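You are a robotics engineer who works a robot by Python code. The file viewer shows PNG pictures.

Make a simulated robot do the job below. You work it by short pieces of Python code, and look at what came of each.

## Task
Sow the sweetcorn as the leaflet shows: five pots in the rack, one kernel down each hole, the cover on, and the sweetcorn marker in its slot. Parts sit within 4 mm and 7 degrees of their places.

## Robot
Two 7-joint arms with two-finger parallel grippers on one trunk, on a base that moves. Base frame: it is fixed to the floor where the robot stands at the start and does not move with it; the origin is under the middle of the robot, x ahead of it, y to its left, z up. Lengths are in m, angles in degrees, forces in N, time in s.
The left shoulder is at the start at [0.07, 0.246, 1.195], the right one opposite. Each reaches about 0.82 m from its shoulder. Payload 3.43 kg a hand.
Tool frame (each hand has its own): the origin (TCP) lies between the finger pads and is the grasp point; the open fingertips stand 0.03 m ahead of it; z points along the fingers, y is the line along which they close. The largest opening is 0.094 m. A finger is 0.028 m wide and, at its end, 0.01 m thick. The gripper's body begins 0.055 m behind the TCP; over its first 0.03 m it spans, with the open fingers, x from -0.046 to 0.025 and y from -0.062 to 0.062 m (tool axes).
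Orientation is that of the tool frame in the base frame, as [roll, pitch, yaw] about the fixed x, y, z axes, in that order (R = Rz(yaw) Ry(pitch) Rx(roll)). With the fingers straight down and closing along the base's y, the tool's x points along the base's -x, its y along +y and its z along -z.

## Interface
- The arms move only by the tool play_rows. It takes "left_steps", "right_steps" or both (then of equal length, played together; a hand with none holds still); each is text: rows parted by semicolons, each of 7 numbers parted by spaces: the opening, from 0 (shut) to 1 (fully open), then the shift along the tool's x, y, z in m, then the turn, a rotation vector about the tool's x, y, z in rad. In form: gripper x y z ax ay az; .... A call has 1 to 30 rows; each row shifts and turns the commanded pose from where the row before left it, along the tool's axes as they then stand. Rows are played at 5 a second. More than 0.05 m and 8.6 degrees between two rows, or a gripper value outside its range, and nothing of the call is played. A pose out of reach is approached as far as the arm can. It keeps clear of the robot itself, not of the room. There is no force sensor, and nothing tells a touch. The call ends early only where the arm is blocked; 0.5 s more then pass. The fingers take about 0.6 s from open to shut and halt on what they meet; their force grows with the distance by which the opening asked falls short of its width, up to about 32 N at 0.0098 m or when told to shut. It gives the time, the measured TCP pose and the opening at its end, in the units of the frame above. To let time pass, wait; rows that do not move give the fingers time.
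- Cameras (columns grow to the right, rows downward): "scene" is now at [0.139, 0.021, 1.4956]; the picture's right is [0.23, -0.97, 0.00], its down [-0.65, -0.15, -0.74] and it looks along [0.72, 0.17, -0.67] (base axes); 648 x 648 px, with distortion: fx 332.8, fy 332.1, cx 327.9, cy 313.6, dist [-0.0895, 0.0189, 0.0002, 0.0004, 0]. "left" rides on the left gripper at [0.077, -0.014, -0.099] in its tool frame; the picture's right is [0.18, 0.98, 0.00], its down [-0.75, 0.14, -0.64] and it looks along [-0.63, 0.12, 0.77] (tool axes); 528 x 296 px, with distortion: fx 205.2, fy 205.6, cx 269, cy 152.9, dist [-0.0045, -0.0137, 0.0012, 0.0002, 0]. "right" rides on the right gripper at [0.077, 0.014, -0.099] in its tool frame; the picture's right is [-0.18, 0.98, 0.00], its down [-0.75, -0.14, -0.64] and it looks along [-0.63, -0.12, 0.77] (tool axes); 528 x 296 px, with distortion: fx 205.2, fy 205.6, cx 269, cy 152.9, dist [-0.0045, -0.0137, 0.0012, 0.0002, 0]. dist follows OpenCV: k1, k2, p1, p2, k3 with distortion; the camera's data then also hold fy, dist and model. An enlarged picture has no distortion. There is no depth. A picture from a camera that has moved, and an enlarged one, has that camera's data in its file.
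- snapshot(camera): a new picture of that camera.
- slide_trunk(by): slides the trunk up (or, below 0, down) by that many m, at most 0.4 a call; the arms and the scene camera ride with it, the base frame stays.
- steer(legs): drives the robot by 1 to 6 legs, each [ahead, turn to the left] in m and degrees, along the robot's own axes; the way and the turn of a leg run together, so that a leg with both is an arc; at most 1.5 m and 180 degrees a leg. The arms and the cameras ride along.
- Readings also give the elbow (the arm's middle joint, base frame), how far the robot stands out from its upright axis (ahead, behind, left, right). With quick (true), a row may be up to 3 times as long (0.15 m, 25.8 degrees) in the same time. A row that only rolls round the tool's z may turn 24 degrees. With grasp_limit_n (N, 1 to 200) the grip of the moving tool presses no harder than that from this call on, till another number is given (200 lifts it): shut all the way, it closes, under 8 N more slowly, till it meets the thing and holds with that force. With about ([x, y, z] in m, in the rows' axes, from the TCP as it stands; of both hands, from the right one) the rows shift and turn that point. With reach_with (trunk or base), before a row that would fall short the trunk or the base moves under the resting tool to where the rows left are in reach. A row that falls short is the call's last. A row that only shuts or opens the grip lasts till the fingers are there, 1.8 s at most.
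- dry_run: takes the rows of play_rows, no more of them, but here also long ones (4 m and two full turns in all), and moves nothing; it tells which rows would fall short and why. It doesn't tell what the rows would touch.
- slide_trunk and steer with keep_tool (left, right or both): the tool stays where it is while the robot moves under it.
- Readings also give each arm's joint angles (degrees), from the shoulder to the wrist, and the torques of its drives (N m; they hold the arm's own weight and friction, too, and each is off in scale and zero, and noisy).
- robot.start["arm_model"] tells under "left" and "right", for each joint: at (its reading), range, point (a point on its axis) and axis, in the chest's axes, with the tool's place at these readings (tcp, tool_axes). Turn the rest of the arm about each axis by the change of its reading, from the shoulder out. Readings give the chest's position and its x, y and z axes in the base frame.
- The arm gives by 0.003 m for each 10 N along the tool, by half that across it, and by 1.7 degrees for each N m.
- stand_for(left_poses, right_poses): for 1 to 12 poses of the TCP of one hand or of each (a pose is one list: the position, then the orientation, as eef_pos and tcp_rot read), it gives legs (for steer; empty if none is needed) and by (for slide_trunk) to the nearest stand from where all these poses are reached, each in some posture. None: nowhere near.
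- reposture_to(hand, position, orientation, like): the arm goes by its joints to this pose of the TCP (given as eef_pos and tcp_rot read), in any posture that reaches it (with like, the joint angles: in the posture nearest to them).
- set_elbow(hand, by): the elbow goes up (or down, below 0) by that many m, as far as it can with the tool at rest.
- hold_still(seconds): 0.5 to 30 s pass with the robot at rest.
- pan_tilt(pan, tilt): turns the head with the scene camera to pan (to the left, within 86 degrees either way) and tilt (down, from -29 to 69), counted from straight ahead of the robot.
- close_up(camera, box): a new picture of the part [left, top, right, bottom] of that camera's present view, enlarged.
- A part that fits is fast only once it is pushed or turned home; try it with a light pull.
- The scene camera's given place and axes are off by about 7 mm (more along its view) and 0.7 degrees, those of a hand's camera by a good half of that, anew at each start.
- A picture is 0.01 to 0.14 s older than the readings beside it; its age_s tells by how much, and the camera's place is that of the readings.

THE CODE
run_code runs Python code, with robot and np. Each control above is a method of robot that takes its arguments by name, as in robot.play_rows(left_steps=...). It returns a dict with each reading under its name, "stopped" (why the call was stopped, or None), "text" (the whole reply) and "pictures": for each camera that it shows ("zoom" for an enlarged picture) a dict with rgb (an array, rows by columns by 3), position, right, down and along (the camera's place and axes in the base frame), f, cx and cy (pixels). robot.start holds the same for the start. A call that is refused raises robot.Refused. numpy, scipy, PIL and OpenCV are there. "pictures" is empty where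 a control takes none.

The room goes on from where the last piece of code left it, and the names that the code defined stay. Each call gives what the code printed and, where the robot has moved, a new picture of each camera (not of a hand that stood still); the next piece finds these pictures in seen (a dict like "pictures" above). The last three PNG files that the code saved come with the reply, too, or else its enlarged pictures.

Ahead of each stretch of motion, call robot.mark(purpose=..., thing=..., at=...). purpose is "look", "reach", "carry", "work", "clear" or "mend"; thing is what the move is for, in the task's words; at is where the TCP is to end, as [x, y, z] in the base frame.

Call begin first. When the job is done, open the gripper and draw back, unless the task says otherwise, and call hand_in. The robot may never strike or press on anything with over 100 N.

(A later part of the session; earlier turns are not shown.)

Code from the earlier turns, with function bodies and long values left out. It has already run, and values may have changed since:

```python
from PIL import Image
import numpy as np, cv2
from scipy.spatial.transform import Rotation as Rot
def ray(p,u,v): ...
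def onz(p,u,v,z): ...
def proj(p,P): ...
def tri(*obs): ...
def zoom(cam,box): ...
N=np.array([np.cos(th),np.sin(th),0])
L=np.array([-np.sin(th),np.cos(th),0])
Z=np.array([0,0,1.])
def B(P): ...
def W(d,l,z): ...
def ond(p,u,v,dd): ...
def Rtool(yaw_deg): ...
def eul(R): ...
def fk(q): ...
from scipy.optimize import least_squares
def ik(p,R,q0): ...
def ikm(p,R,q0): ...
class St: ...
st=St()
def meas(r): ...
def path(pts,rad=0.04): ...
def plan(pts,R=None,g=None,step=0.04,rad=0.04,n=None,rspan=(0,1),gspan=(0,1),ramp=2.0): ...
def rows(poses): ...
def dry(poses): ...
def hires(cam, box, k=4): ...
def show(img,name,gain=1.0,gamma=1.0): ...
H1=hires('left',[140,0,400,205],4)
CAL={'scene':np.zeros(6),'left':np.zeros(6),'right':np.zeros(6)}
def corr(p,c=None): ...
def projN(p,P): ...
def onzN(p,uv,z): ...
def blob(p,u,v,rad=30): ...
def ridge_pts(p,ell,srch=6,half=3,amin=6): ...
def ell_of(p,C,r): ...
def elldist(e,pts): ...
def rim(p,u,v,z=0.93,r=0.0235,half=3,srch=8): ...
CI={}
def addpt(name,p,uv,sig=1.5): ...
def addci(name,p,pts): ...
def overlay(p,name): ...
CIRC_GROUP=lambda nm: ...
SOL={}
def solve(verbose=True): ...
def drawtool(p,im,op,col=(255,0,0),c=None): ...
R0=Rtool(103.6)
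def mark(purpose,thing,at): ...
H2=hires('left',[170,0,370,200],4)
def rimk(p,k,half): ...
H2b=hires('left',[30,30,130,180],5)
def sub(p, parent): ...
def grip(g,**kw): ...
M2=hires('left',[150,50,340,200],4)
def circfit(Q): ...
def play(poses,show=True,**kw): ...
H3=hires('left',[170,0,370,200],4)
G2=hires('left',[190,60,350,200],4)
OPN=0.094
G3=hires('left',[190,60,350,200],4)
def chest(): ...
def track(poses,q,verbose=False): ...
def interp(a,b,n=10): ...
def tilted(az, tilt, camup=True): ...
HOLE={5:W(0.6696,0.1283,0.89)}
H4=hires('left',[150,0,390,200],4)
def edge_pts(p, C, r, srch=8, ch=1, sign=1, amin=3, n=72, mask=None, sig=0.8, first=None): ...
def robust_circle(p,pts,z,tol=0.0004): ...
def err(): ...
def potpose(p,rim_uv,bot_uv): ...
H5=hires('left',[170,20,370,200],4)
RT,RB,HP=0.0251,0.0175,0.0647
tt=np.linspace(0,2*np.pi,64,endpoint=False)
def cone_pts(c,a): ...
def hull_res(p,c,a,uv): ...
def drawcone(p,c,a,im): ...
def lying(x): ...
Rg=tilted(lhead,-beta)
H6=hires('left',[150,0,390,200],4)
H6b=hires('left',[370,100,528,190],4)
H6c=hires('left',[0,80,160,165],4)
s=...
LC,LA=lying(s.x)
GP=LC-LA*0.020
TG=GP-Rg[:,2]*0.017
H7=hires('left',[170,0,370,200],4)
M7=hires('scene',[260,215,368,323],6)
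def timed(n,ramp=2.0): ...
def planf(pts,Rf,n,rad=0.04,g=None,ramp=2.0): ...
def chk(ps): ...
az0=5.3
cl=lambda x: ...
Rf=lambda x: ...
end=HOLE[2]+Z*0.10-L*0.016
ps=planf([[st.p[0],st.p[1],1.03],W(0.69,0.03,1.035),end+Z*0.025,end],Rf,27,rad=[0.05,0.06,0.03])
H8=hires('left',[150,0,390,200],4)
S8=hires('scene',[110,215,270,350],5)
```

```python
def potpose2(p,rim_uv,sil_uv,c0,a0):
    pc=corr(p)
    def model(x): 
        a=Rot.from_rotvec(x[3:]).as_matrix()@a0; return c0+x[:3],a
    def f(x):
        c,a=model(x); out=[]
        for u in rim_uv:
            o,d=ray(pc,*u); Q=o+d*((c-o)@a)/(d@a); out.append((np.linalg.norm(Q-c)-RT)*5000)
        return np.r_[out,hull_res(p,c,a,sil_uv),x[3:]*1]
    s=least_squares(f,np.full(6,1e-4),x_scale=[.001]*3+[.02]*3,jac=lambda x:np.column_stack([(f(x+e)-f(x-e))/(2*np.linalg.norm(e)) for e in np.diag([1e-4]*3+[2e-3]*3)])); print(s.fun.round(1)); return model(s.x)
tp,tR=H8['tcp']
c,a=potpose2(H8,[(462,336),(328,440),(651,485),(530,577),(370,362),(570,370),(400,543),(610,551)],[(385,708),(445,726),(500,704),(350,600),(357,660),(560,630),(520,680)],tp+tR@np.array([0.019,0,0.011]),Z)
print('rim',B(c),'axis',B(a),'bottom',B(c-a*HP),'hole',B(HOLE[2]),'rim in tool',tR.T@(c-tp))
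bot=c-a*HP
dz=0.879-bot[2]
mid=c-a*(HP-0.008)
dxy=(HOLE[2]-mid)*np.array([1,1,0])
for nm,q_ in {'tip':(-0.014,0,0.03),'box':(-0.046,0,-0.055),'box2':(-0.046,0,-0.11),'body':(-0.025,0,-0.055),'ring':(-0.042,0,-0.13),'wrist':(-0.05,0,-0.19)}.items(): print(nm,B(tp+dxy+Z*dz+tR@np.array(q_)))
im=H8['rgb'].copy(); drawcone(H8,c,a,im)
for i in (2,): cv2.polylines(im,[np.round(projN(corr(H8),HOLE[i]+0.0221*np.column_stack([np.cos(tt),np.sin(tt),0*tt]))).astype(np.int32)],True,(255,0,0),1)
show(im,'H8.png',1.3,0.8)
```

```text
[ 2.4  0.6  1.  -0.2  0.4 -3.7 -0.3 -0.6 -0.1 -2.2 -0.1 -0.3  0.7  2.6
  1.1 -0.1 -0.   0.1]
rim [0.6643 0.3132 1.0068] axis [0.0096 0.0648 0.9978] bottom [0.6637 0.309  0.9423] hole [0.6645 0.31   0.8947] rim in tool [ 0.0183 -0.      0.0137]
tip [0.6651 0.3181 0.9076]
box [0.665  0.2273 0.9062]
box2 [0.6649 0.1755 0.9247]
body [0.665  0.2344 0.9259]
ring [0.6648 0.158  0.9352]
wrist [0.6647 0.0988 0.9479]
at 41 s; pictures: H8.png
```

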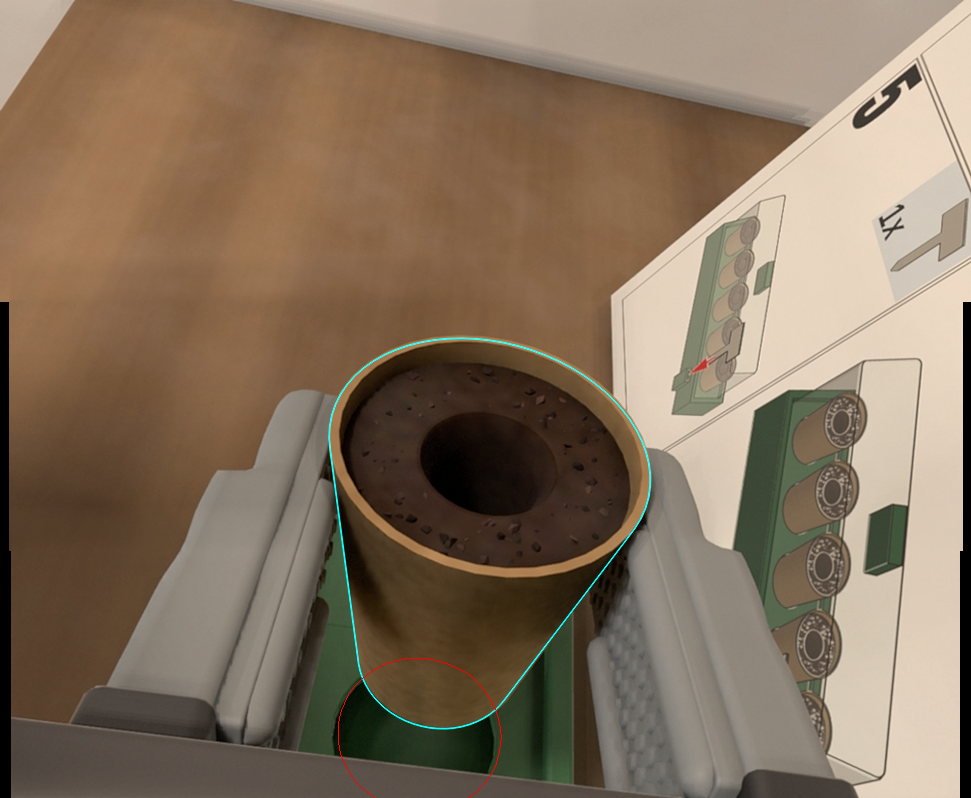

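```python
tgt=st.p+dxy-N*0.001+Z*(0.877-bot[2])
mark('mend','tipped pot',tgt)
ps=plan([tgt+Z*0.03,tgt],step=0.018,rad=0.01); dry(ps); r=play(ps)
H9=hires('left',[150,0,390,200],4); show(H9['rgb'],'H9.png',1.3,0.8)
S9=hires('scene',[110,235,270,350],5); show(S9['rgb'],'S9.png',1.4,0.8)
```

```text
every row is in reach
t 43.2 stop None cmd [0.6644 0.2946 0.9294] err mm [-0.9147 -0.1018 -0.2459] rot err [0.18 0.11 0.09] open 0.0481 q [78.3, 99.7, 65.0, 108.7, -92.6, -141.3, 15.8] elbow [0.447  0.2784 1.1912]
at 43 s; pictures: scene, left, H9.png, S9.png
```

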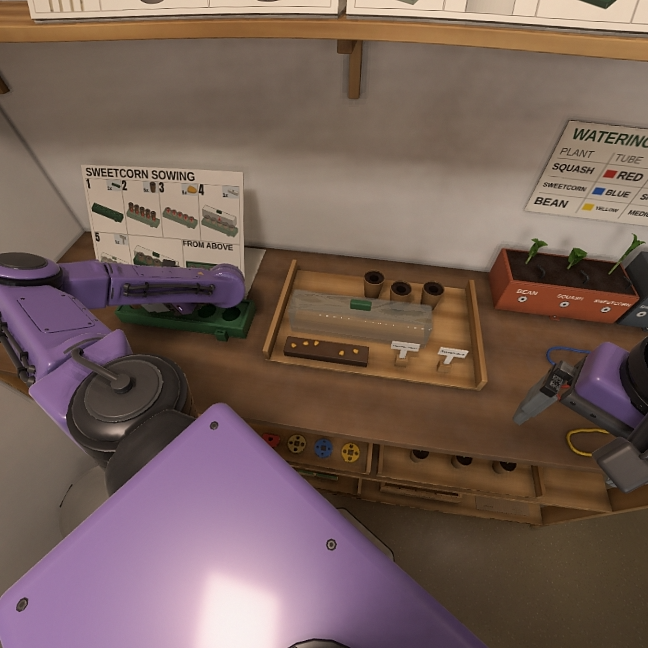

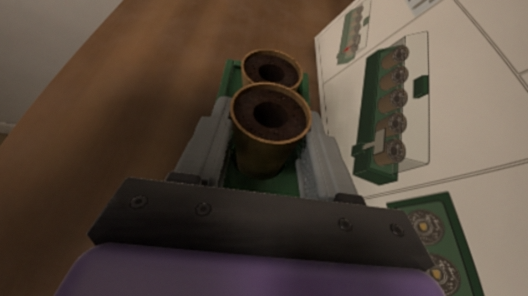

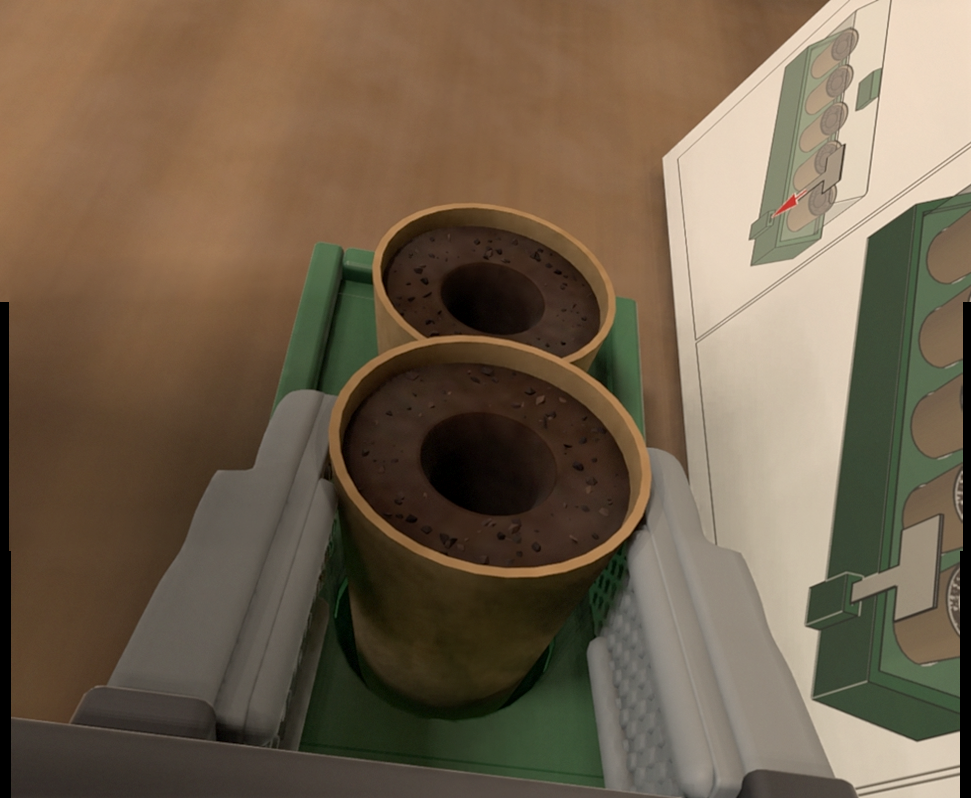

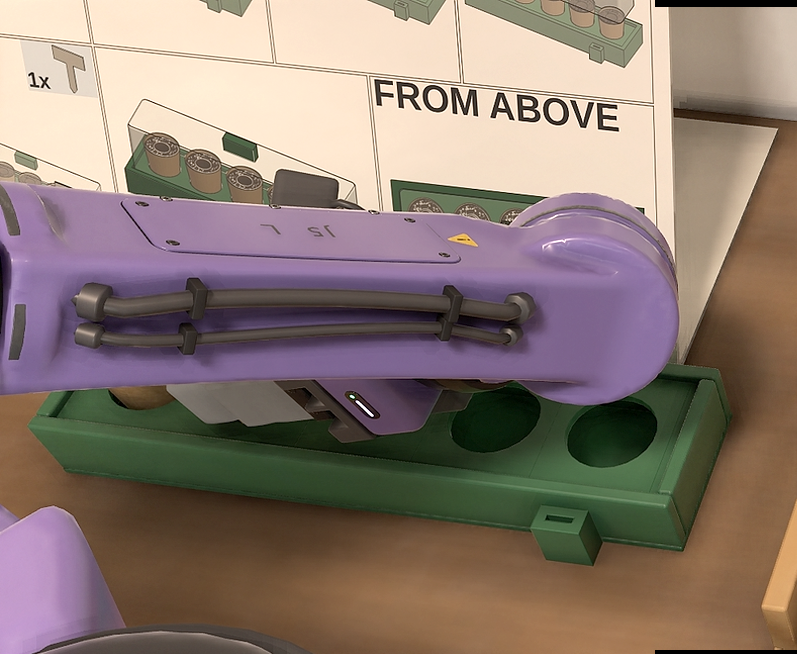

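```python
mark('clear','pot',st.p-L*0.03+Z*0.07)
r=play([(st.p.copy(),st.R.copy(),0.062/OPN)])
Hrel=r['pictures']['left']; Image.fromarray(Hrel['rgb']).resize((1056,592)).save('rel.png')
p3=SOL['p3']
mark('reach','pot',[p3[0],p3[1],0.936])
Rf=lambda x: tilted(90,70*(1-cl((x-0.12)/0.75)))
ps=planf([st.p-L*0.025+Z*0.075,W(0.69,0.03,1.02),[p3[0],p3[1],1.02],[p3[0],p3[1],0.995]],Rf,19,rad=[0.03,0.08,0.03],g=0.064/OPN); chk(ps); dry(ps)
r=play(ps)
H10=hires('left',[170,0,370,200],4); show(H10['rgb'],'H10.png',1.3,0.8)
```

```text
t 43.8 stop None cmd [0.6644 0.2946 0.9294] err mm [-0.6263  0.2399 -0.5459] rot err [0.18 0.11 0.09] open 0.0619 q [78.3, 99.7, 65.0, 108.6, -92.7, -141.1, 15.7] elbow [0.447  0.2784 1.1912]
Traceback (most recent call last):
  File "code40", line 4, in <module>
    Hrel=r['pictures']['left']; Image.fromarray(Hrel['rgb']).resize((1056,592)).save('rel.png')
         ~~~~~~~~~~~~~^^^^^^^^
KeyError: 'left'
at 44 s; pictures: scene, left
```

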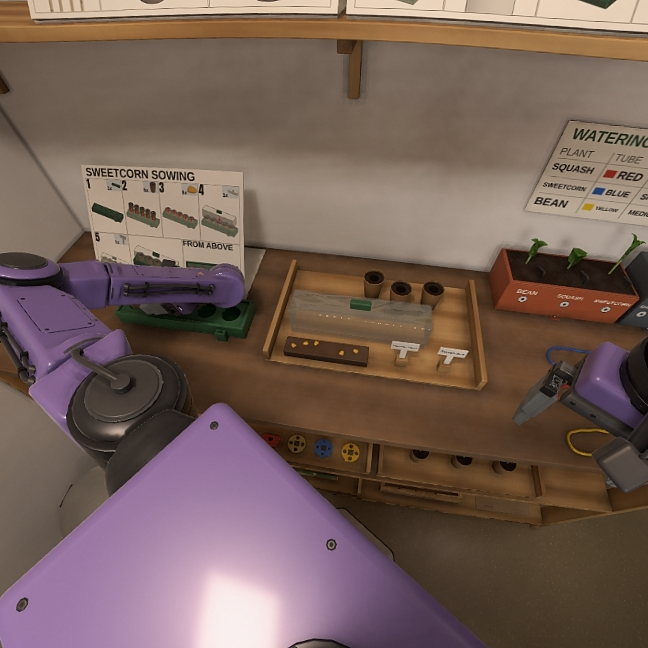

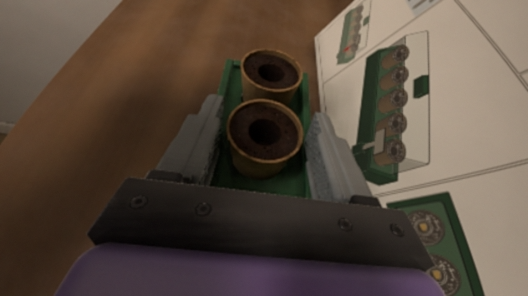

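```python
H9b=hires('left',[200,30,330,190],4)
def rimfit(p,C,half=6,z=None):
    pc=corr(p); e=ell_of(pc,C,0.0243); pts=rim(p,e[0][0],e[0][1],z=C[2],r=0.0243,half=half,srch=12)
    def f(x):
        Q=onzN(pc,pts,x[2]); return (np.hypot(Q[:,0]-x[0],Q[:,1]-x[1])-0.0243)*1000
    s=least_squares(f,C,loss='soft_l1',f_scale=0.2,x_scale=0.001); return s.x,len(pts),s.fun.std()
for i in (1,2):
    c,n_,e_=rimfit(H9b,np.r_[HOLE[i][:2],0.933]); print(i,B(c),n_,round(e_,2),'hole',B(HOLE[i]))
p3=SOL['p3']
mark('reach','pot',[p3[0],p3[1],0.936])
Rf=lambda x: tilted(90,70*(1-cl((x-0.12)/0.75)))
ps=planf([st.p-L*0.025+Z*0.075,W(0.69,0.03,1.02),[p3[0],p3[1],1.02],[p3[0],p3[1],0.995]],Rf,19,rad=[0.03,0.08,0.03],g=0.064/OPN); chk(ps); dry(ps)
r=play(ps)
H10=hires('left',[170,0,370,200],4); show(H10['rgb'],'H10.png',1.3,0.8)
```

```text
1 [0.665  0.3685 0.9285] 69 0.1 hole [0.664  0.3699 0.8947]
2 [0.6642 0.3089 0.9282] 72 0.08 hole [0.6645 0.31   0.8947]
rows 19 max step 0.033 turn 5.5
left hand would fall short: row 8, 9, 10 (row 8: joint 3, 6 at its end (1 is at the shoulder); short by 0.009 m and 1.0 degrees; another posture of the arm reaches the last pose; with reach_with the robot looks for a place from which the rows are in reach)
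t 46.0 stop None cmd [ 0.7947 -0.1875  0.995 ] err mm [-115.9666  306.248    19.7   ] rot err [43.05 10.01 -0.  ] open 0.0644 q [29.1, 93.1, 141.6, 120.0, -40.7, -165.1, 41.0] elbow [0.4878 0.2554 1.2056]
at 46 s; pictures: scene, left, H10.png
```

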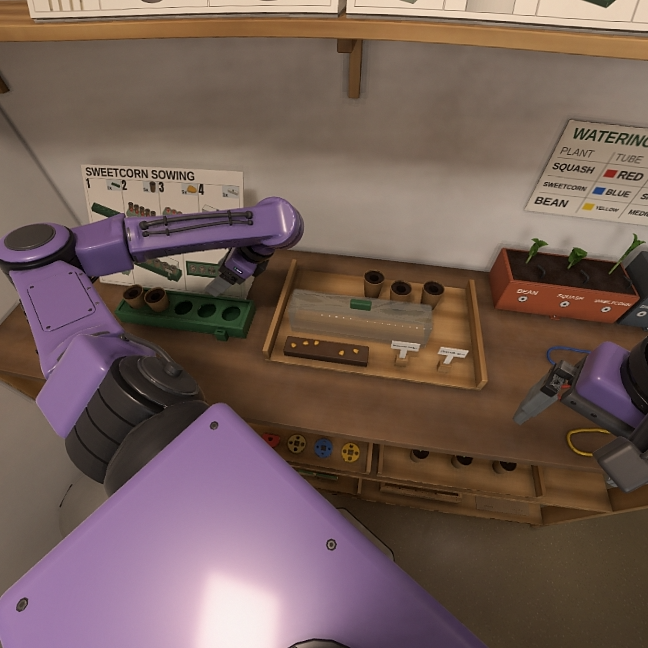

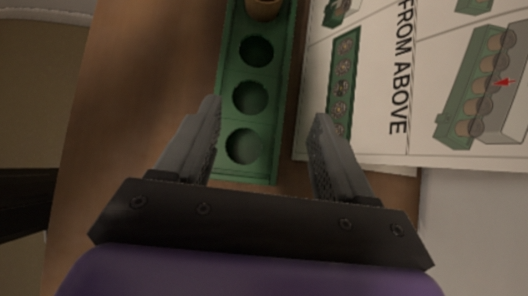

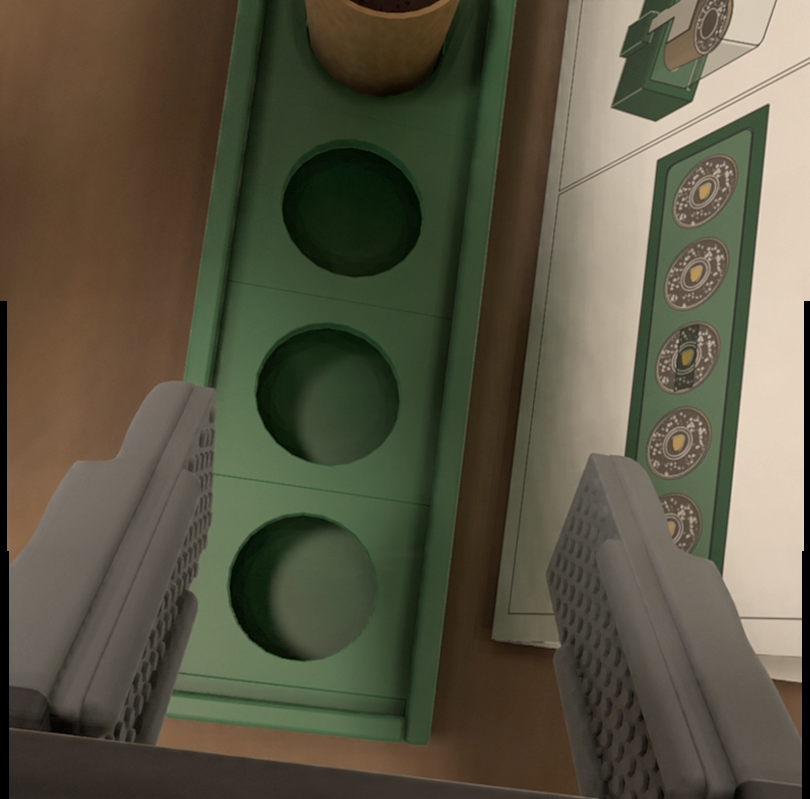

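```python
print(st.r['text'][:300])
st.p,st.R=meas(st.r)
for k in ('h3','h4','h5'):
    pts=edge_pts(H10,SOL[k],0.0221,9,first='outer'); c,rr,pts=robust_circle(H10,pts,SOL[k][2],0.0005); print(k,B(c),rr,len(pts),'was',B(SOL[k])); addci(k,H10,pts)
solve(False); print(CAL['left'],H10['dv'],{k:B(SOL[k]) for k in CI})
def ok(ps):
    t=robot.dry_run(left_steps=rows(ps))['text']; 
    if 'every row is in reach' not in t: print(t); return False
    return True
p3=SOL['p3']
for rs in (0.45,0.6,0.75):
    ps=plan([W(0.72,0.03,1.012),[p3[0],p3[1],1.012],[p3[0],p3[1],0.995]],R0,rad=[0.06,0.03],rspan=(0,rs),n=15,step=0.04); chk(ps); print(rs,ok(ps))
    q,w,e,el=track([(p,R) for p,R,g in ps],np.array(st.r['left_joint angles'])); print(q.round(),w,el)
```

```text
time_s: 46.0
left_eef_pos: [0.6318, 0.275, 1.0147]
left_tcp_rot: [179.5, -44.2, 103.8]
left_opening: 0.0644
left_joint angles: [29.1, 93.1, 141.6, 120.0, -40.7, -165.1, 41.0]
left_joint torques: [7.94, 11.17, 6.83, -1.48, -0.37, -0.26, 0.07]
left_elbow: [0.4141, 0.363, 1.2056]
left hand out of reach
h3 [0.665  0.2483 0.8947] 0.022146687493125882 64 was [0.665  0.2501 0.8947]
h4 [0.6657 0.1886 0.8947] 0.022187493123723052 68 was [0.6654 0.19   0.8947]
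h5 [0.6663 0.1288 0.8947] 0.02221874571554944 67 was [0.6659 0.13   0.8947]
[ 0.0022  0.0018  0.0009  0.0013 -0.0081  0.0018] [-0.0001 -0.0004 -0.      0.0006 -0.0001  0.0004] {'p1': array([ 0.8108, -0.0188,  0.933 ]), 'p2': array([ 0.7965, -0.1054,  0.933 ]), 'p3': array([ 0.7948, -0.1875,  0.933 ]), 'p4': array([ 0.7697, -0.2513,  0.933 ]), 'p5': array([ 0.7817, -0.3255,  0.933 ]), 'h1': array([0.664 , 0.3695, 0.8939]), 'h2': array([0.6646, 0.3096, 0.8939]), 'h3': array([0.665 , 0.2496, 0.8939]), 'h4': array([0.6656, 0.1897, 0.8939]), 'h5': array([0.6661, 0.1298, 0.8939])}
rows 15 max step 0.026 turn 7.6
0.45 True
[  73.   48.  114.   79.  -62. -121.   10.] 0.4682940595826892 [0.5973 0.081  1.1448]
rows 15 max step 0.026 turn 5.7
0.6 True
[  72.   48.  115.   79.  -62. -122.   11.] 2.842170943040401e-14 [0.5969 0.0803 1.1419]
rows 15 max step 0.026 turn 4.5
left hand would fall short: row 2 (row 2: joint 3, 6 at its end (1 is at the shoulder); short by 0.012 m and 1.0 degrees; another posture of the arm reaches the last pose; with reach_with the robot looks for a place from which the rows are in reach)
0.75 False
[  95.   50.   81.   79.  -54. -103.    2.] 2.842170943040401e-14 [0.6008 0.0853 1.2101]
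at 46 s; pictures: scene
```

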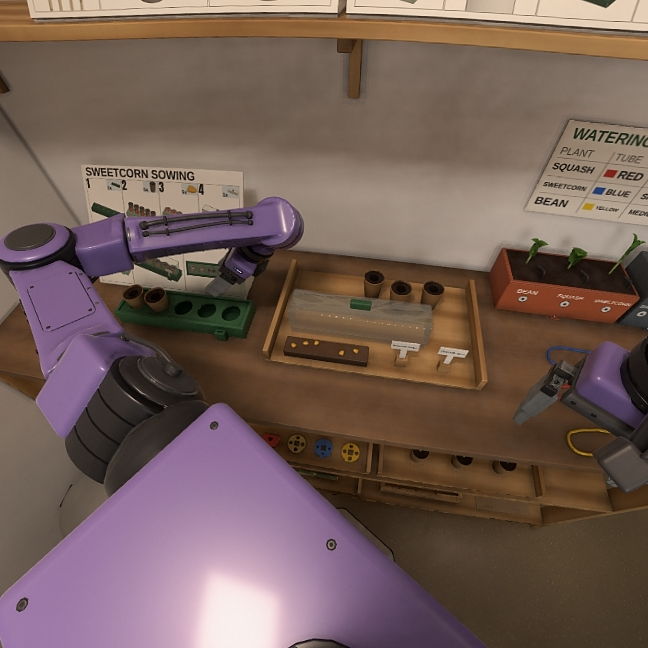

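```python
for i in range(1,6): HOLE[i]=SOL['h%d'%i].copy()
def go(ps,**kw):
    assert ok(ps),'short'
    r=play(ps,**kw); assert r['stopped'] is None and np.linalg.norm(err())<0.015,r['text']
    return r
ZG=0.9365
mark('reach','pot',[p3[0],p3[1],ZG])
ps=plan([W(0.72,0.03,1.012),[p3[0],p3[1],1.012],[p3[0],p3[1],0.99]],R0,rad=[0.06,0.02],rspan=(0,0.45),n=15)
r=go(ps)
H11=hires('left',[170,0,370,200],4); show(H11['rgb'],'H11.png',1.3,0.8)
```

```text
t 49.5 stop None cmd [ 0.7948 -0.1875  0.99  ] err mm [1.1849 0.9488 0.8   ] rot err [-0.27  0.24  0.2 ] open 0.0644 q [69.6, 47.1, 118.0, 78.1, -63.1, -123.2, 10.7] elbow [0.5936 0.0782 1.136 ]
at 50 s; pictures: scene, left, H11.png
```

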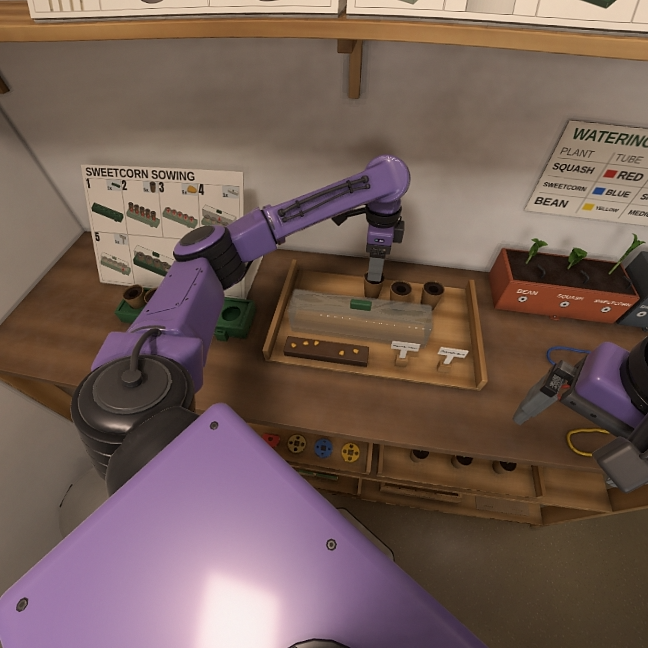

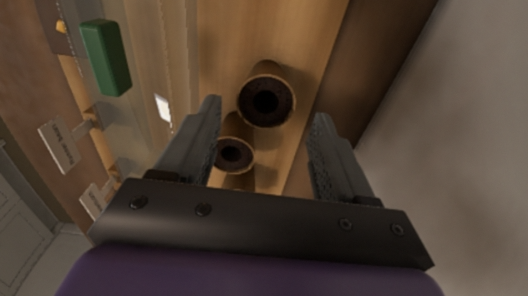

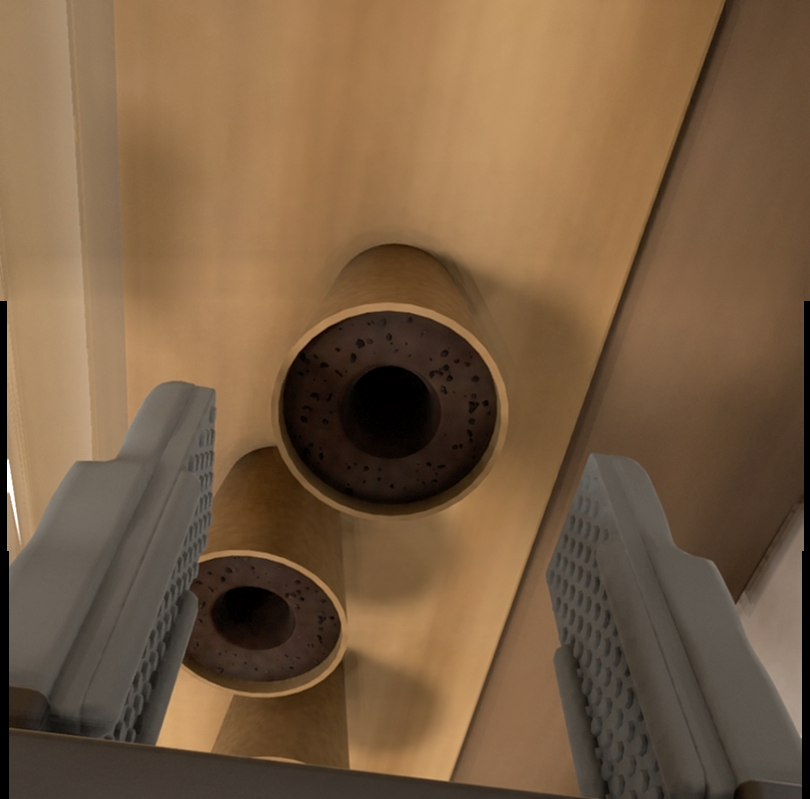

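```python
H11b=hires('left',[25,10,150,225],5); show(H11b['rgb'],'H11b.png',1.2,0.8)
c,n_,e_=rimfit(H11,SOL['p3']); print(B(c),n_,e_,B(SOL['p3']))
ZG=0.9355
def pot_down(c):
    tgt=np.array([c[0],c[1],ZG])-err()
    ps=plan([tgt],step=0.022); ps+=[(ps[-1][0],ps[-1][1],x/OPN) for x in (0.056,0.0515,0.0475,0.0475)]
    return go(ps)
r=pot_down(SOL['p3'])
G4=hires('left',[190,60,350,200],4); show(G4['rgb'],'G4.png',1.3,0.8)
```

```text
[ 0.7953 -0.1874  0.9346] 47 0.07159494644250908 [ 0.7948 -0.1875  0.933 ]
t 52.5 stop None cmd [ 0.7936 -0.1885  0.9347] err mm [1.2427 0.2154 0.5   ] rot err [-0.27  0.24  0.2 ] open 0.0478 q [64.4, 46.4, 117.4, 77.0, -70.3, -115.0, 5.5] elbow [0.5899 0.0798 1.1158]
at 52 s; pictures: scene, left, H11b.png, G4.png
```

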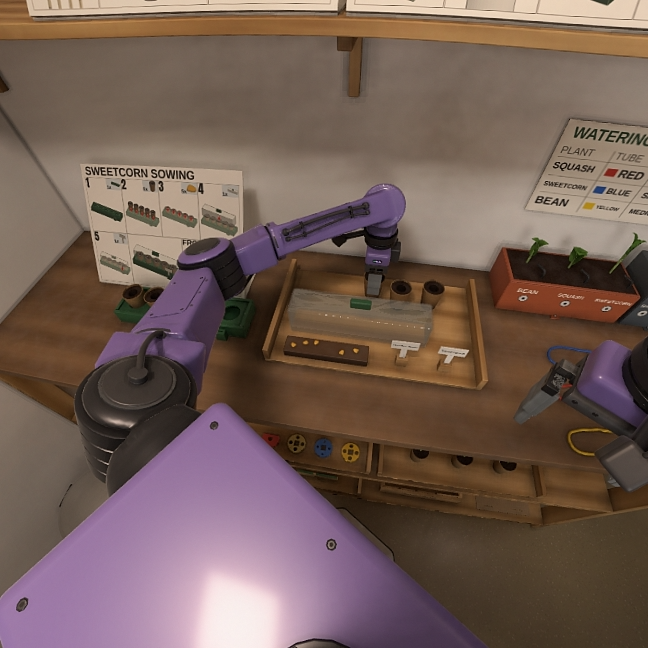

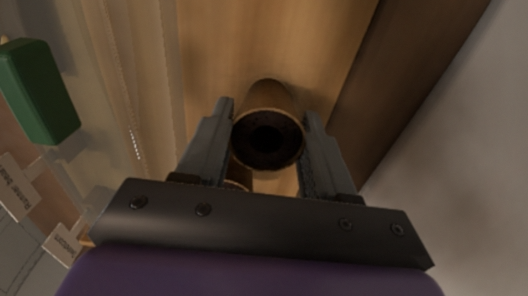

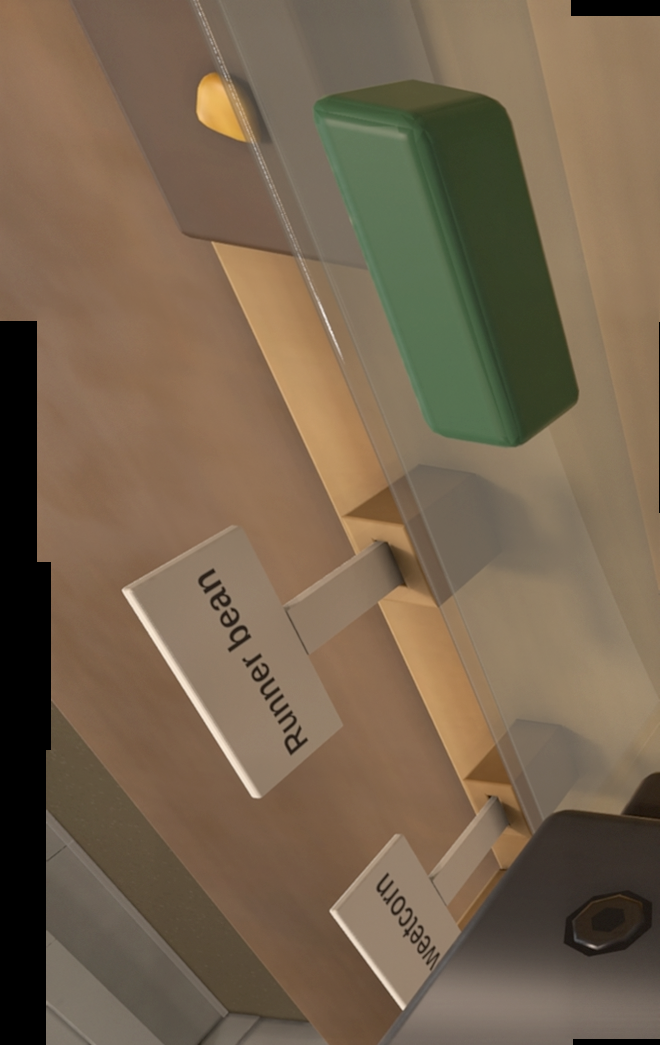

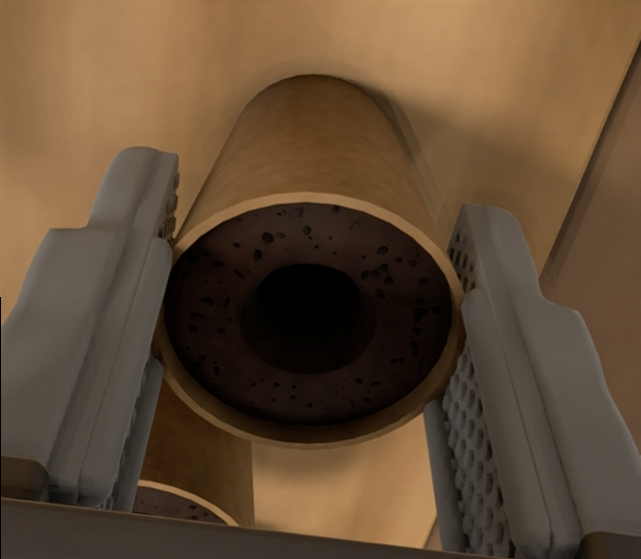

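```python
r=play([(st.p.copy(),st.R.copy(),0.0443/OPN)])
G5=hires('left',[190,60,350,200],4); show(G5['rgb'],'G5.png',1.3,0.8)
```

```text
t 53.0 stop None cmd [ 0.7936 -0.1885  0.9347] err mm [1.3399 0.1919 0.5   ] rot err [-0.27  0.24  0.2 ] open 0.0475 q [64.4, 46.3, 117.3, 76.9, -70.3, -115.0, 5.5] elbow [0.5925 0.0787 1.113 ]
at 53 s; pictures: scene, G5.png
```

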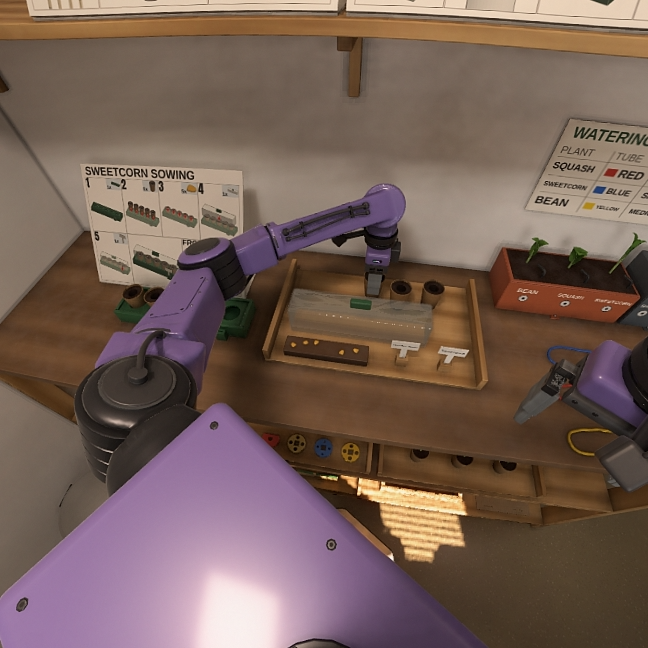

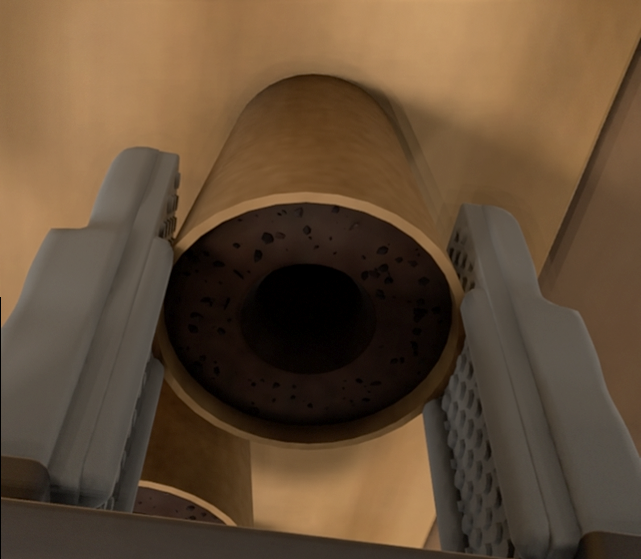

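```python
def carry_to(i,R=None,via=None,zc=1.03):
    h=HOLE[i]; mark('carry','pot',[h[0],h[1],0.934])
    pts=[[st.p[0],st.p[1],zc+0.005]]+(via if via is not None else [W(0.69,0.05,zc)])+[[h[0],h[1],zc-0.005],[h[0],h[1],0.985]]
    ps=plan(pts,R,rad=[0.05]+[0.08]*(len(pts)-3)+[0.03],step=0.04,rspan=(0.2,0.8)); chk(ps)
    return go(ps)
def held_pose(p):
    # rim and wall outline of the held pot, from edges near the expected place
    tp,tR=p['tcp']; im=p['rgb'].copy(); drawcone(p,tp+tR@np.array([0,0,0.002]),-tR[:,2],im); return im
def drawhole(p,i,im): cv2.polylines(im,[np.round(projN(corr(p),HOLE[i]+0.0221*np.column_stack([np.cos(tt),np.sin(tt),0*tt]))*16).astype(np.int32)],True,(255,0,0),1,cv2.LINE_AA,4)
r=carry_to(3)
H12=hires('left',[190,0,350,200],4); im=held_pose(H12); drawhole(H12,3,im); show(im,'H12.png',1.4,0.75)
```

```text
rows 16 max step 0.041 turn 0.0
t 56.8 stop None cmd [0.665  0.2496 0.985 ] err mm [-0.1688 -0.5287 -2.3   ] rot err [-0.51 -0.02  0.1 ] open 0.0474 q [71.4, 123.5, 95.6, 107.4, -55.0, -92.8, -47.3] elbow [0.3432 0.3049 1.2419]
at 57 s; pictures: scene, left, H12.png
```

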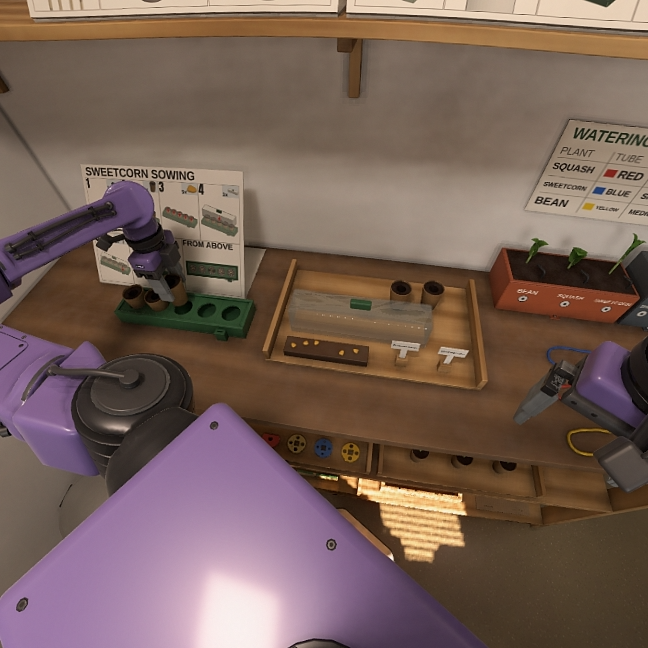

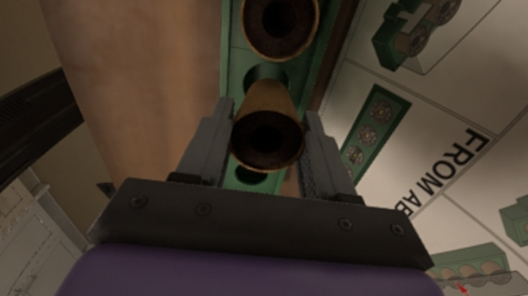

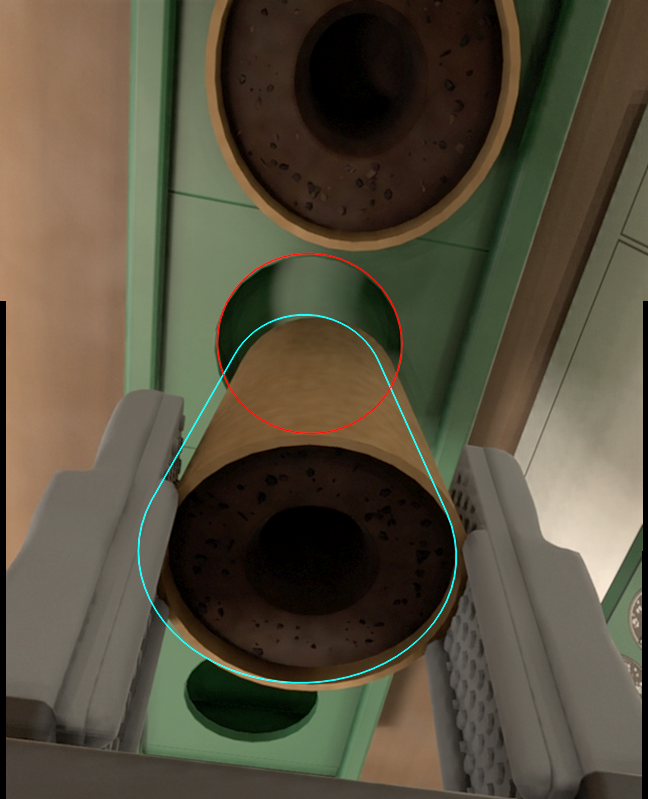

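```python
rr_=robot.close_up(camera='left',box=[200,100,332,174]); print([k for k in rr_.keys()]); print(rr_['text'][:400])
def camtool(p):
    tp,tR=p['tcp']; Rm=np.column_stack([p['right'],p['down'],p['along']]); return tR.T@(p['position']-tp), tR.T@Rm
ref=camtool(H1)[1]
for nm,v in dict(H1=H1,H2=H2,H3=H3,G2=G2,G3=G3,H4=H4,H5=H5,H6=H6,H7=H7,H8=H8,H9=H9,H10=H10,H11=H11,G5=G5,H12=H12).items():
    a,b=camtool(v); print(nm,a*1000,np.degrees(Rot.from_matrix(b@ref.T).as_rotvec()).round(2))
```

```text
['stopped', 'text', '3.99 times; it has an f, cx and cy of its own', 'pictures']
3.99 times; it has an f, cx and cy of its own
H1 [ 78.8663 -14.4332 -98.075 ] [ 0. -0. -0.]
H2 [ 79.0881 -11.803  -99.6177] [ 0.03  0.04 -0.12]
H3 [  79.5093  -13.469  -100.6018] [-0.09  0.01 -0.  ]
G2 [ 79.4604 -15.0682 -99.7388] [-0.03 -0.03 -0.07]
G3 [ 79.5337 -15.1216 -99.8127] [-0.08 -0.06 -0.06]
H4 [ 78.552  -13.1984 -99.0144] [-0.06 -0.09 -0.03]
H5 [ 76.8911 -15.1045 -98.3428] [-0.08  0.09 -0.02]
H6 [  78.3648  -15.0373 -100.2054] [ 0.02  0.11 -0.  ]
H7 [ 77.5561 -15.7578 -99.5175] [ 0.03  0.02 -0.07]
H8 [ 78.9931 -14.2834 -97.3918] [ 0.06 -0.16 -0.12]
H9 [ 78.4437 -12.704  -97.9488] [-0.26 -0.17 -0.07]
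H10 [ 78.446  -12.4688 -97.21  ] [-0.04 -0.2  -0.16]
H11 [  78.9304  -13.489  -100.4069] [-0.1  -0.03  0.  ]
G5 [ 77.6967 -13.8889 -99.0005] [-0.04  0.13 -0.11]
H12 [  78.4062  -12.1388 -101.467 ] [-0.04  0.11 -0.13]
at 57 s; pictures: 245_zoom.png
```

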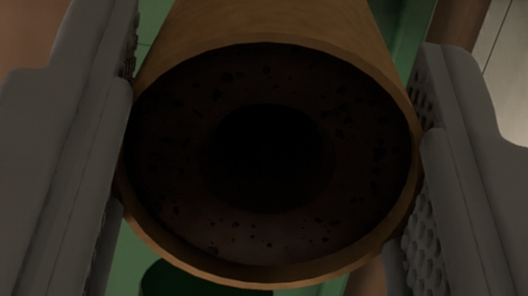

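```python
rs_=robot.snapshot(camera='left'); print(rs_.keys(), rs_['text'][:300]); pz=rs_['pictures']['left']; print(pz['position'],H12['position'])
pts=rimk(H11,'p3',6); addci('p3',H11,pts); pts=rimk(H11,'p4',5); addci('p4',H11,pts)
pts=edge_pts(H12,SOL['h3'],0.0221,7,first='outer',mask=lambda q:q[1]<345); c,rr,pts=robust_circle(H12,pts,SOL['h3'][2],0.0005); addci('h3',H12,pts); print(B(c),len(pts))
pts=edge_pts(H12,SOL['h5'],0.0221,7,first='outer',mask=lambda q:q[1]>695); c,rr,pts=robust_circle(H12,pts,SOL['h5'][2],0.0007); addci('h5',H12,pts); print(B(c),len(pts))
HV=dict(H1=H1,H2=H2,H3=H3,H4=H4,H6=H6,H10=H10,H11=H11,H12=H12)
for v in HV.values(): v['given']={a:v[a].copy() for a in ('position','right','down','along')}
T0=np.mean([camtool(v)[0] for v in HV.values()],axis=0); RC0=Rot.from_matrix([camtool(v)[1] for v in HV.values()]).mean().as_matrix(); print(T0)
def setpose(v,mode):
    if mode=='given': v.update({a:b.copy() for a,b in v['given'].items()}); return
    tp,tR=v['tcp'] if mode=='tcp' else v['cmd']; Rm=tR@RC0; v.update(position=tp+tR@T0,right=Rm[:,0],down=Rm[:,1],along=Rm[:,2])
import io,contextlib
for mode in ('tcp','given'):
    for v in HV.values(): setpose(v,mode)
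    buf=io.StringIO()
    with contextlib.redirect_stdout(buf): solve()
    print(mode); print('\n'.join(l for l in buf.getvalue().split('\n') if l.startswith(('cost','left','scene','  view','  tool','G'))))
```

```text
dict_keys(['stopped', 'text', 'taken', 'pictures']) taken
[0.5572 0.4726 1.0835] [0.5572 0.4726 1.0835]
[0.665  0.2491 0.8939] 29
[0.6663 0.1276 0.8939] 35
[ 0.0788 -0.0133 -0.0996]
tcp
  tool left [ 2.1657 -1.123 ]
  tool left [-2.5067 -1.0824]
  tool left [-3.159  -0.7698]
  tool scene [-2.0325 -3.4341]
cost 66.28394899882012
scene [  5.7467  -0.8075 -18.9499] [-0.5135 -0.8095 -0.2907] sd [1.4 2.  1. ] [0.15 0.1  0.05]
left [1.1718 1.2644 1.7713] [ 0.0283 -0.4984 -0.0598] sd [0.4 0.4 0.5] [0.07 0.07 0.06]
  view [-0.18 -0.3   0.12] [ 0.02  0.   -0.02]
  view [ 0.03 -0.11 -0.14] [ 0.03 -0.02 -0.03]
  view [ 0.06  0.34 -0.27] [-0.   -0.03  0.03]
  view [-0.44  0.46 -0.12] [-0.06 -0.05  0.  ]
  view [ 0.28 -0.07 -0.19] [ 0.02  0.03 -0.01]
  view [-0.17 -0.03  0.32] [ 0.01 -0.01  0.01]
  view [ 0.15 -0.01  0.58] [-0.02  0.02  0.02]
  view [ 0.47 -0.01 -0.24] [ 0.01  0.04 -0.  ]
G h [0.8934 0.0222] [0.6 0. ]
G p [0.9323 0.0243] [0.6 0. ]
given
  tool left [3.3898 4.6928]
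  tool left [-1.3573  3.2802]
  tool left [-1.78    3.3208]
  tool scene [ 0.3689 -0.5309]
cost 73.55778165501916
scene [  3.969   -0.4284 -17.7897] [-0.3659 -0.7383 -0.225 ] sd [1.4 1.9 1.1] [0.15 0.1  0.05]
left [1.9656 1.8896 0.8245] [ 0.1348 -0.4194  0.093 ] sd [0.4 0.5 0.5] [0.07 0.07 0.06]
  view [ 0.59  0.32 -0.72] [-0.06  0.08 -0.  ]
  view [-1.1  -0.01 -0.15] [-0.   -0.07  0.01]
  view [ 0.21 -0.06 -0.27] [-0.02 -0.04 -0.04]
  view [ 0.03  0.55 -0.11] [-0.07 -0.01  0.01]
  view [ 0.23 -0.07  0.31] [ 0.03  0.03 -0.01]
  view [-0.27 -0.53  0.48] [ 0.04 -0.01  0.  ]
  view [-0.03 -0.29 -0.23] [ 0.04 -0.    0.02]
  view [ 0.04 -0.49  0.45] [0.08 0.01 0.01]
G h [0.8942 0.0222] [0.6 0. ]
G p [0.9333 0.0243] [0.6 0.1]
at 57 s; pictures: none, as the robot has not moved
```

```python
for v in list(HV.values())+[H11b,H6b,H6c,H2b,H5,H9,H9b,G2,G3,G5,H7,H8,M2]:
    if 'given' not in v: v['given']={a:v[a].copy() for a in ('position','right','down','along')}
    setpose(v,'tcp')
solve(False)
_hires=hires
def hires(cam,box,k=4):
    v=_hires(cam,box,k)
    if cam=='left': v['given']={a:v[a].copy() for a in ('position','right','down','along')}; setpose(v,'tcp')
    return v
for i in range(1,6): HOLE[i]=SOL['h%d'%i].copy()
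print({k:B(SOL[k]) for k in CI})
tp,tR=H12['tcp']
c,a=potpose2(H12,[(312,438),(308,690),(200,478),(425,480),(200,655),(425,657)],[(315,316),(260,343),(370,343),(215,430),(415,420)],tp+tR@np.array([0,0,0.002]),Z)
print('rim in tool',tR.T@(c-tp),'axis',B(a),'bottom-hole',B(c-a*HP-HOLE[3]))
def seat(i,off=np.zeros(3),z=0.9335):
    h=HOLE[i]; tgt=np.array([h[0],h[1],z])-err()*np.array([1,1,0.5])-off*np.array([1,1,0])
    return go(plan([[tgt[0],tgt[1],0.972],tgt],step=0.018,rad=0.008))
r=seat(3,(c-a*0.045)-tp)
H13=hires('left',[190,0,350,200],4); im=held_pose(H13); drawhole(H13,3,im); show(im,'H13.png',1.4,0.75)
```

```text
{'p1': array([ 0.8096, -0.0194,  0.9323]), 'p2': array([ 0.7956, -0.1061,  0.9323]), 'p3': array([ 0.7942, -0.1883,  0.9323]), 'p4': array([ 0.7692, -0.2523,  0.9323]), 'p5': array([ 0.7813, -0.3265,  0.9323]), 'h1': array([0.662 , 0.3692, 0.8934]), 'h2': array([0.6626, 0.3092, 0.8934]), 'h3': array([0.6631, 0.2492, 0.8934]), 'h4': array([0.6638, 0.1891, 0.8934]), 'h5': array([0.6644, 0.129 , 0.8934])}
[ 2.2 -1.5  0.1 -1.5  2.2  0.8  4.  -0.8 -2.8 -3.7 -0.1  0.   0.   0. ]
rim in tool [-0.0016  0.0007  0.0038] axis [ 0.0079 -0.0032  1.    ] bottom-hole [ 0.0019 -0.0015  0.0208]
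t 58.3 stop None cmd [0.663  0.2512 0.9346] err mm [ 0.6299 -0.7669 -0.35  ] rot err [-0.51 -0.02  0.1 ] open 0.0474 q [72.5, 121.4, 87.4, 106.2, -61.3, -83.8, -50.5] elbow [0.3513 0.3072 1.2347]
at 58 s; pictures: scene, left, H13.png
```

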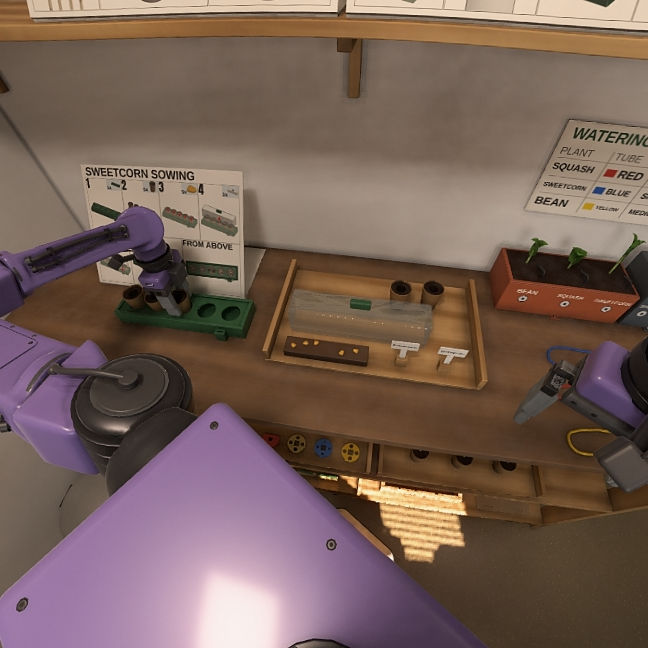

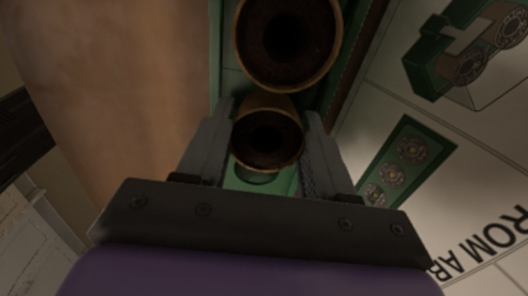

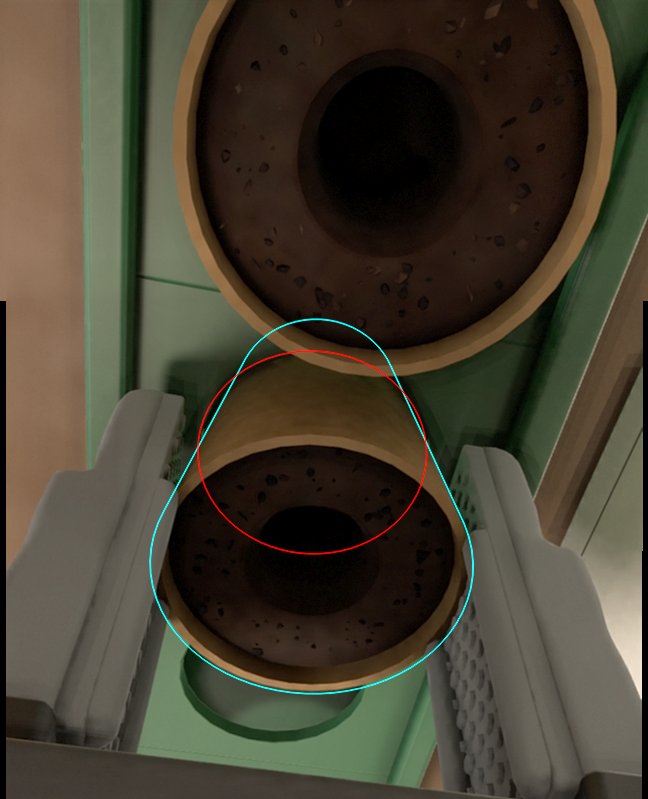

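```python
def release_and_fetch(k,R=None,zc=1.015):
    c=SOL[k]
    mark('clear','pot',[st.p[0],st.p[1],zc])
    play([(st.p.copy(),st.R.copy(),0.058/OPN)])
    mark('reach','pot',[c[0],c[1],ZG])
    ps=plan([[st.p[0],st.p[1],zc],W(0.70,0.04,zc),[c[0],c[1],zc],[c[0],c[1],0.985]],R,g=0.064/OPN,rad=[0.035,0.08,0.03],gspan=(0.2,0.5),rspan=(0.2,0.85),step=0.045); chk(ps)
    return go(ps)
r=release_and_fetch('p5')
H14=hires('left',[170,0,370,200],4); im=H14['rgb'].copy(); drawcone(H14,SOL['p5'],Z,im); show(im,'H14.png',1.3,0.8)
H14b=hires('left',[0,0,160,170],5); show(H14b['rgb'],'H14b.png',1.2,0.8)
```

```text
t 58.8 stop None cmd [0.663  0.2512 0.9346] err mm [ 1.3949  0.6941 -1.25  ] rot err [-0.51 -0.02  0.1 ] open 0.0581 q [72.5, 121.3, 87.4, 106.2, -61.3, -83.8, -50.6] elbow [0.3513 0.3072 1.2347]
rows 17 max step 0.045 turn 0.0
t 62.9 stop None cmd [ 0.7813 -0.3265  0.985 ] err mm [-0.0628 -0.3264  1.2   ] rot err [-0.32  0.03 -0.  ] open 0.0635 q [77.2, 22.5, 112.4, 55.6, -68.7, -119.8, 11.8] elbow [ 0.5969 -0.0482  1.1477]
at 63 s; pictures: scene, left, H14.png, H14b.png
```

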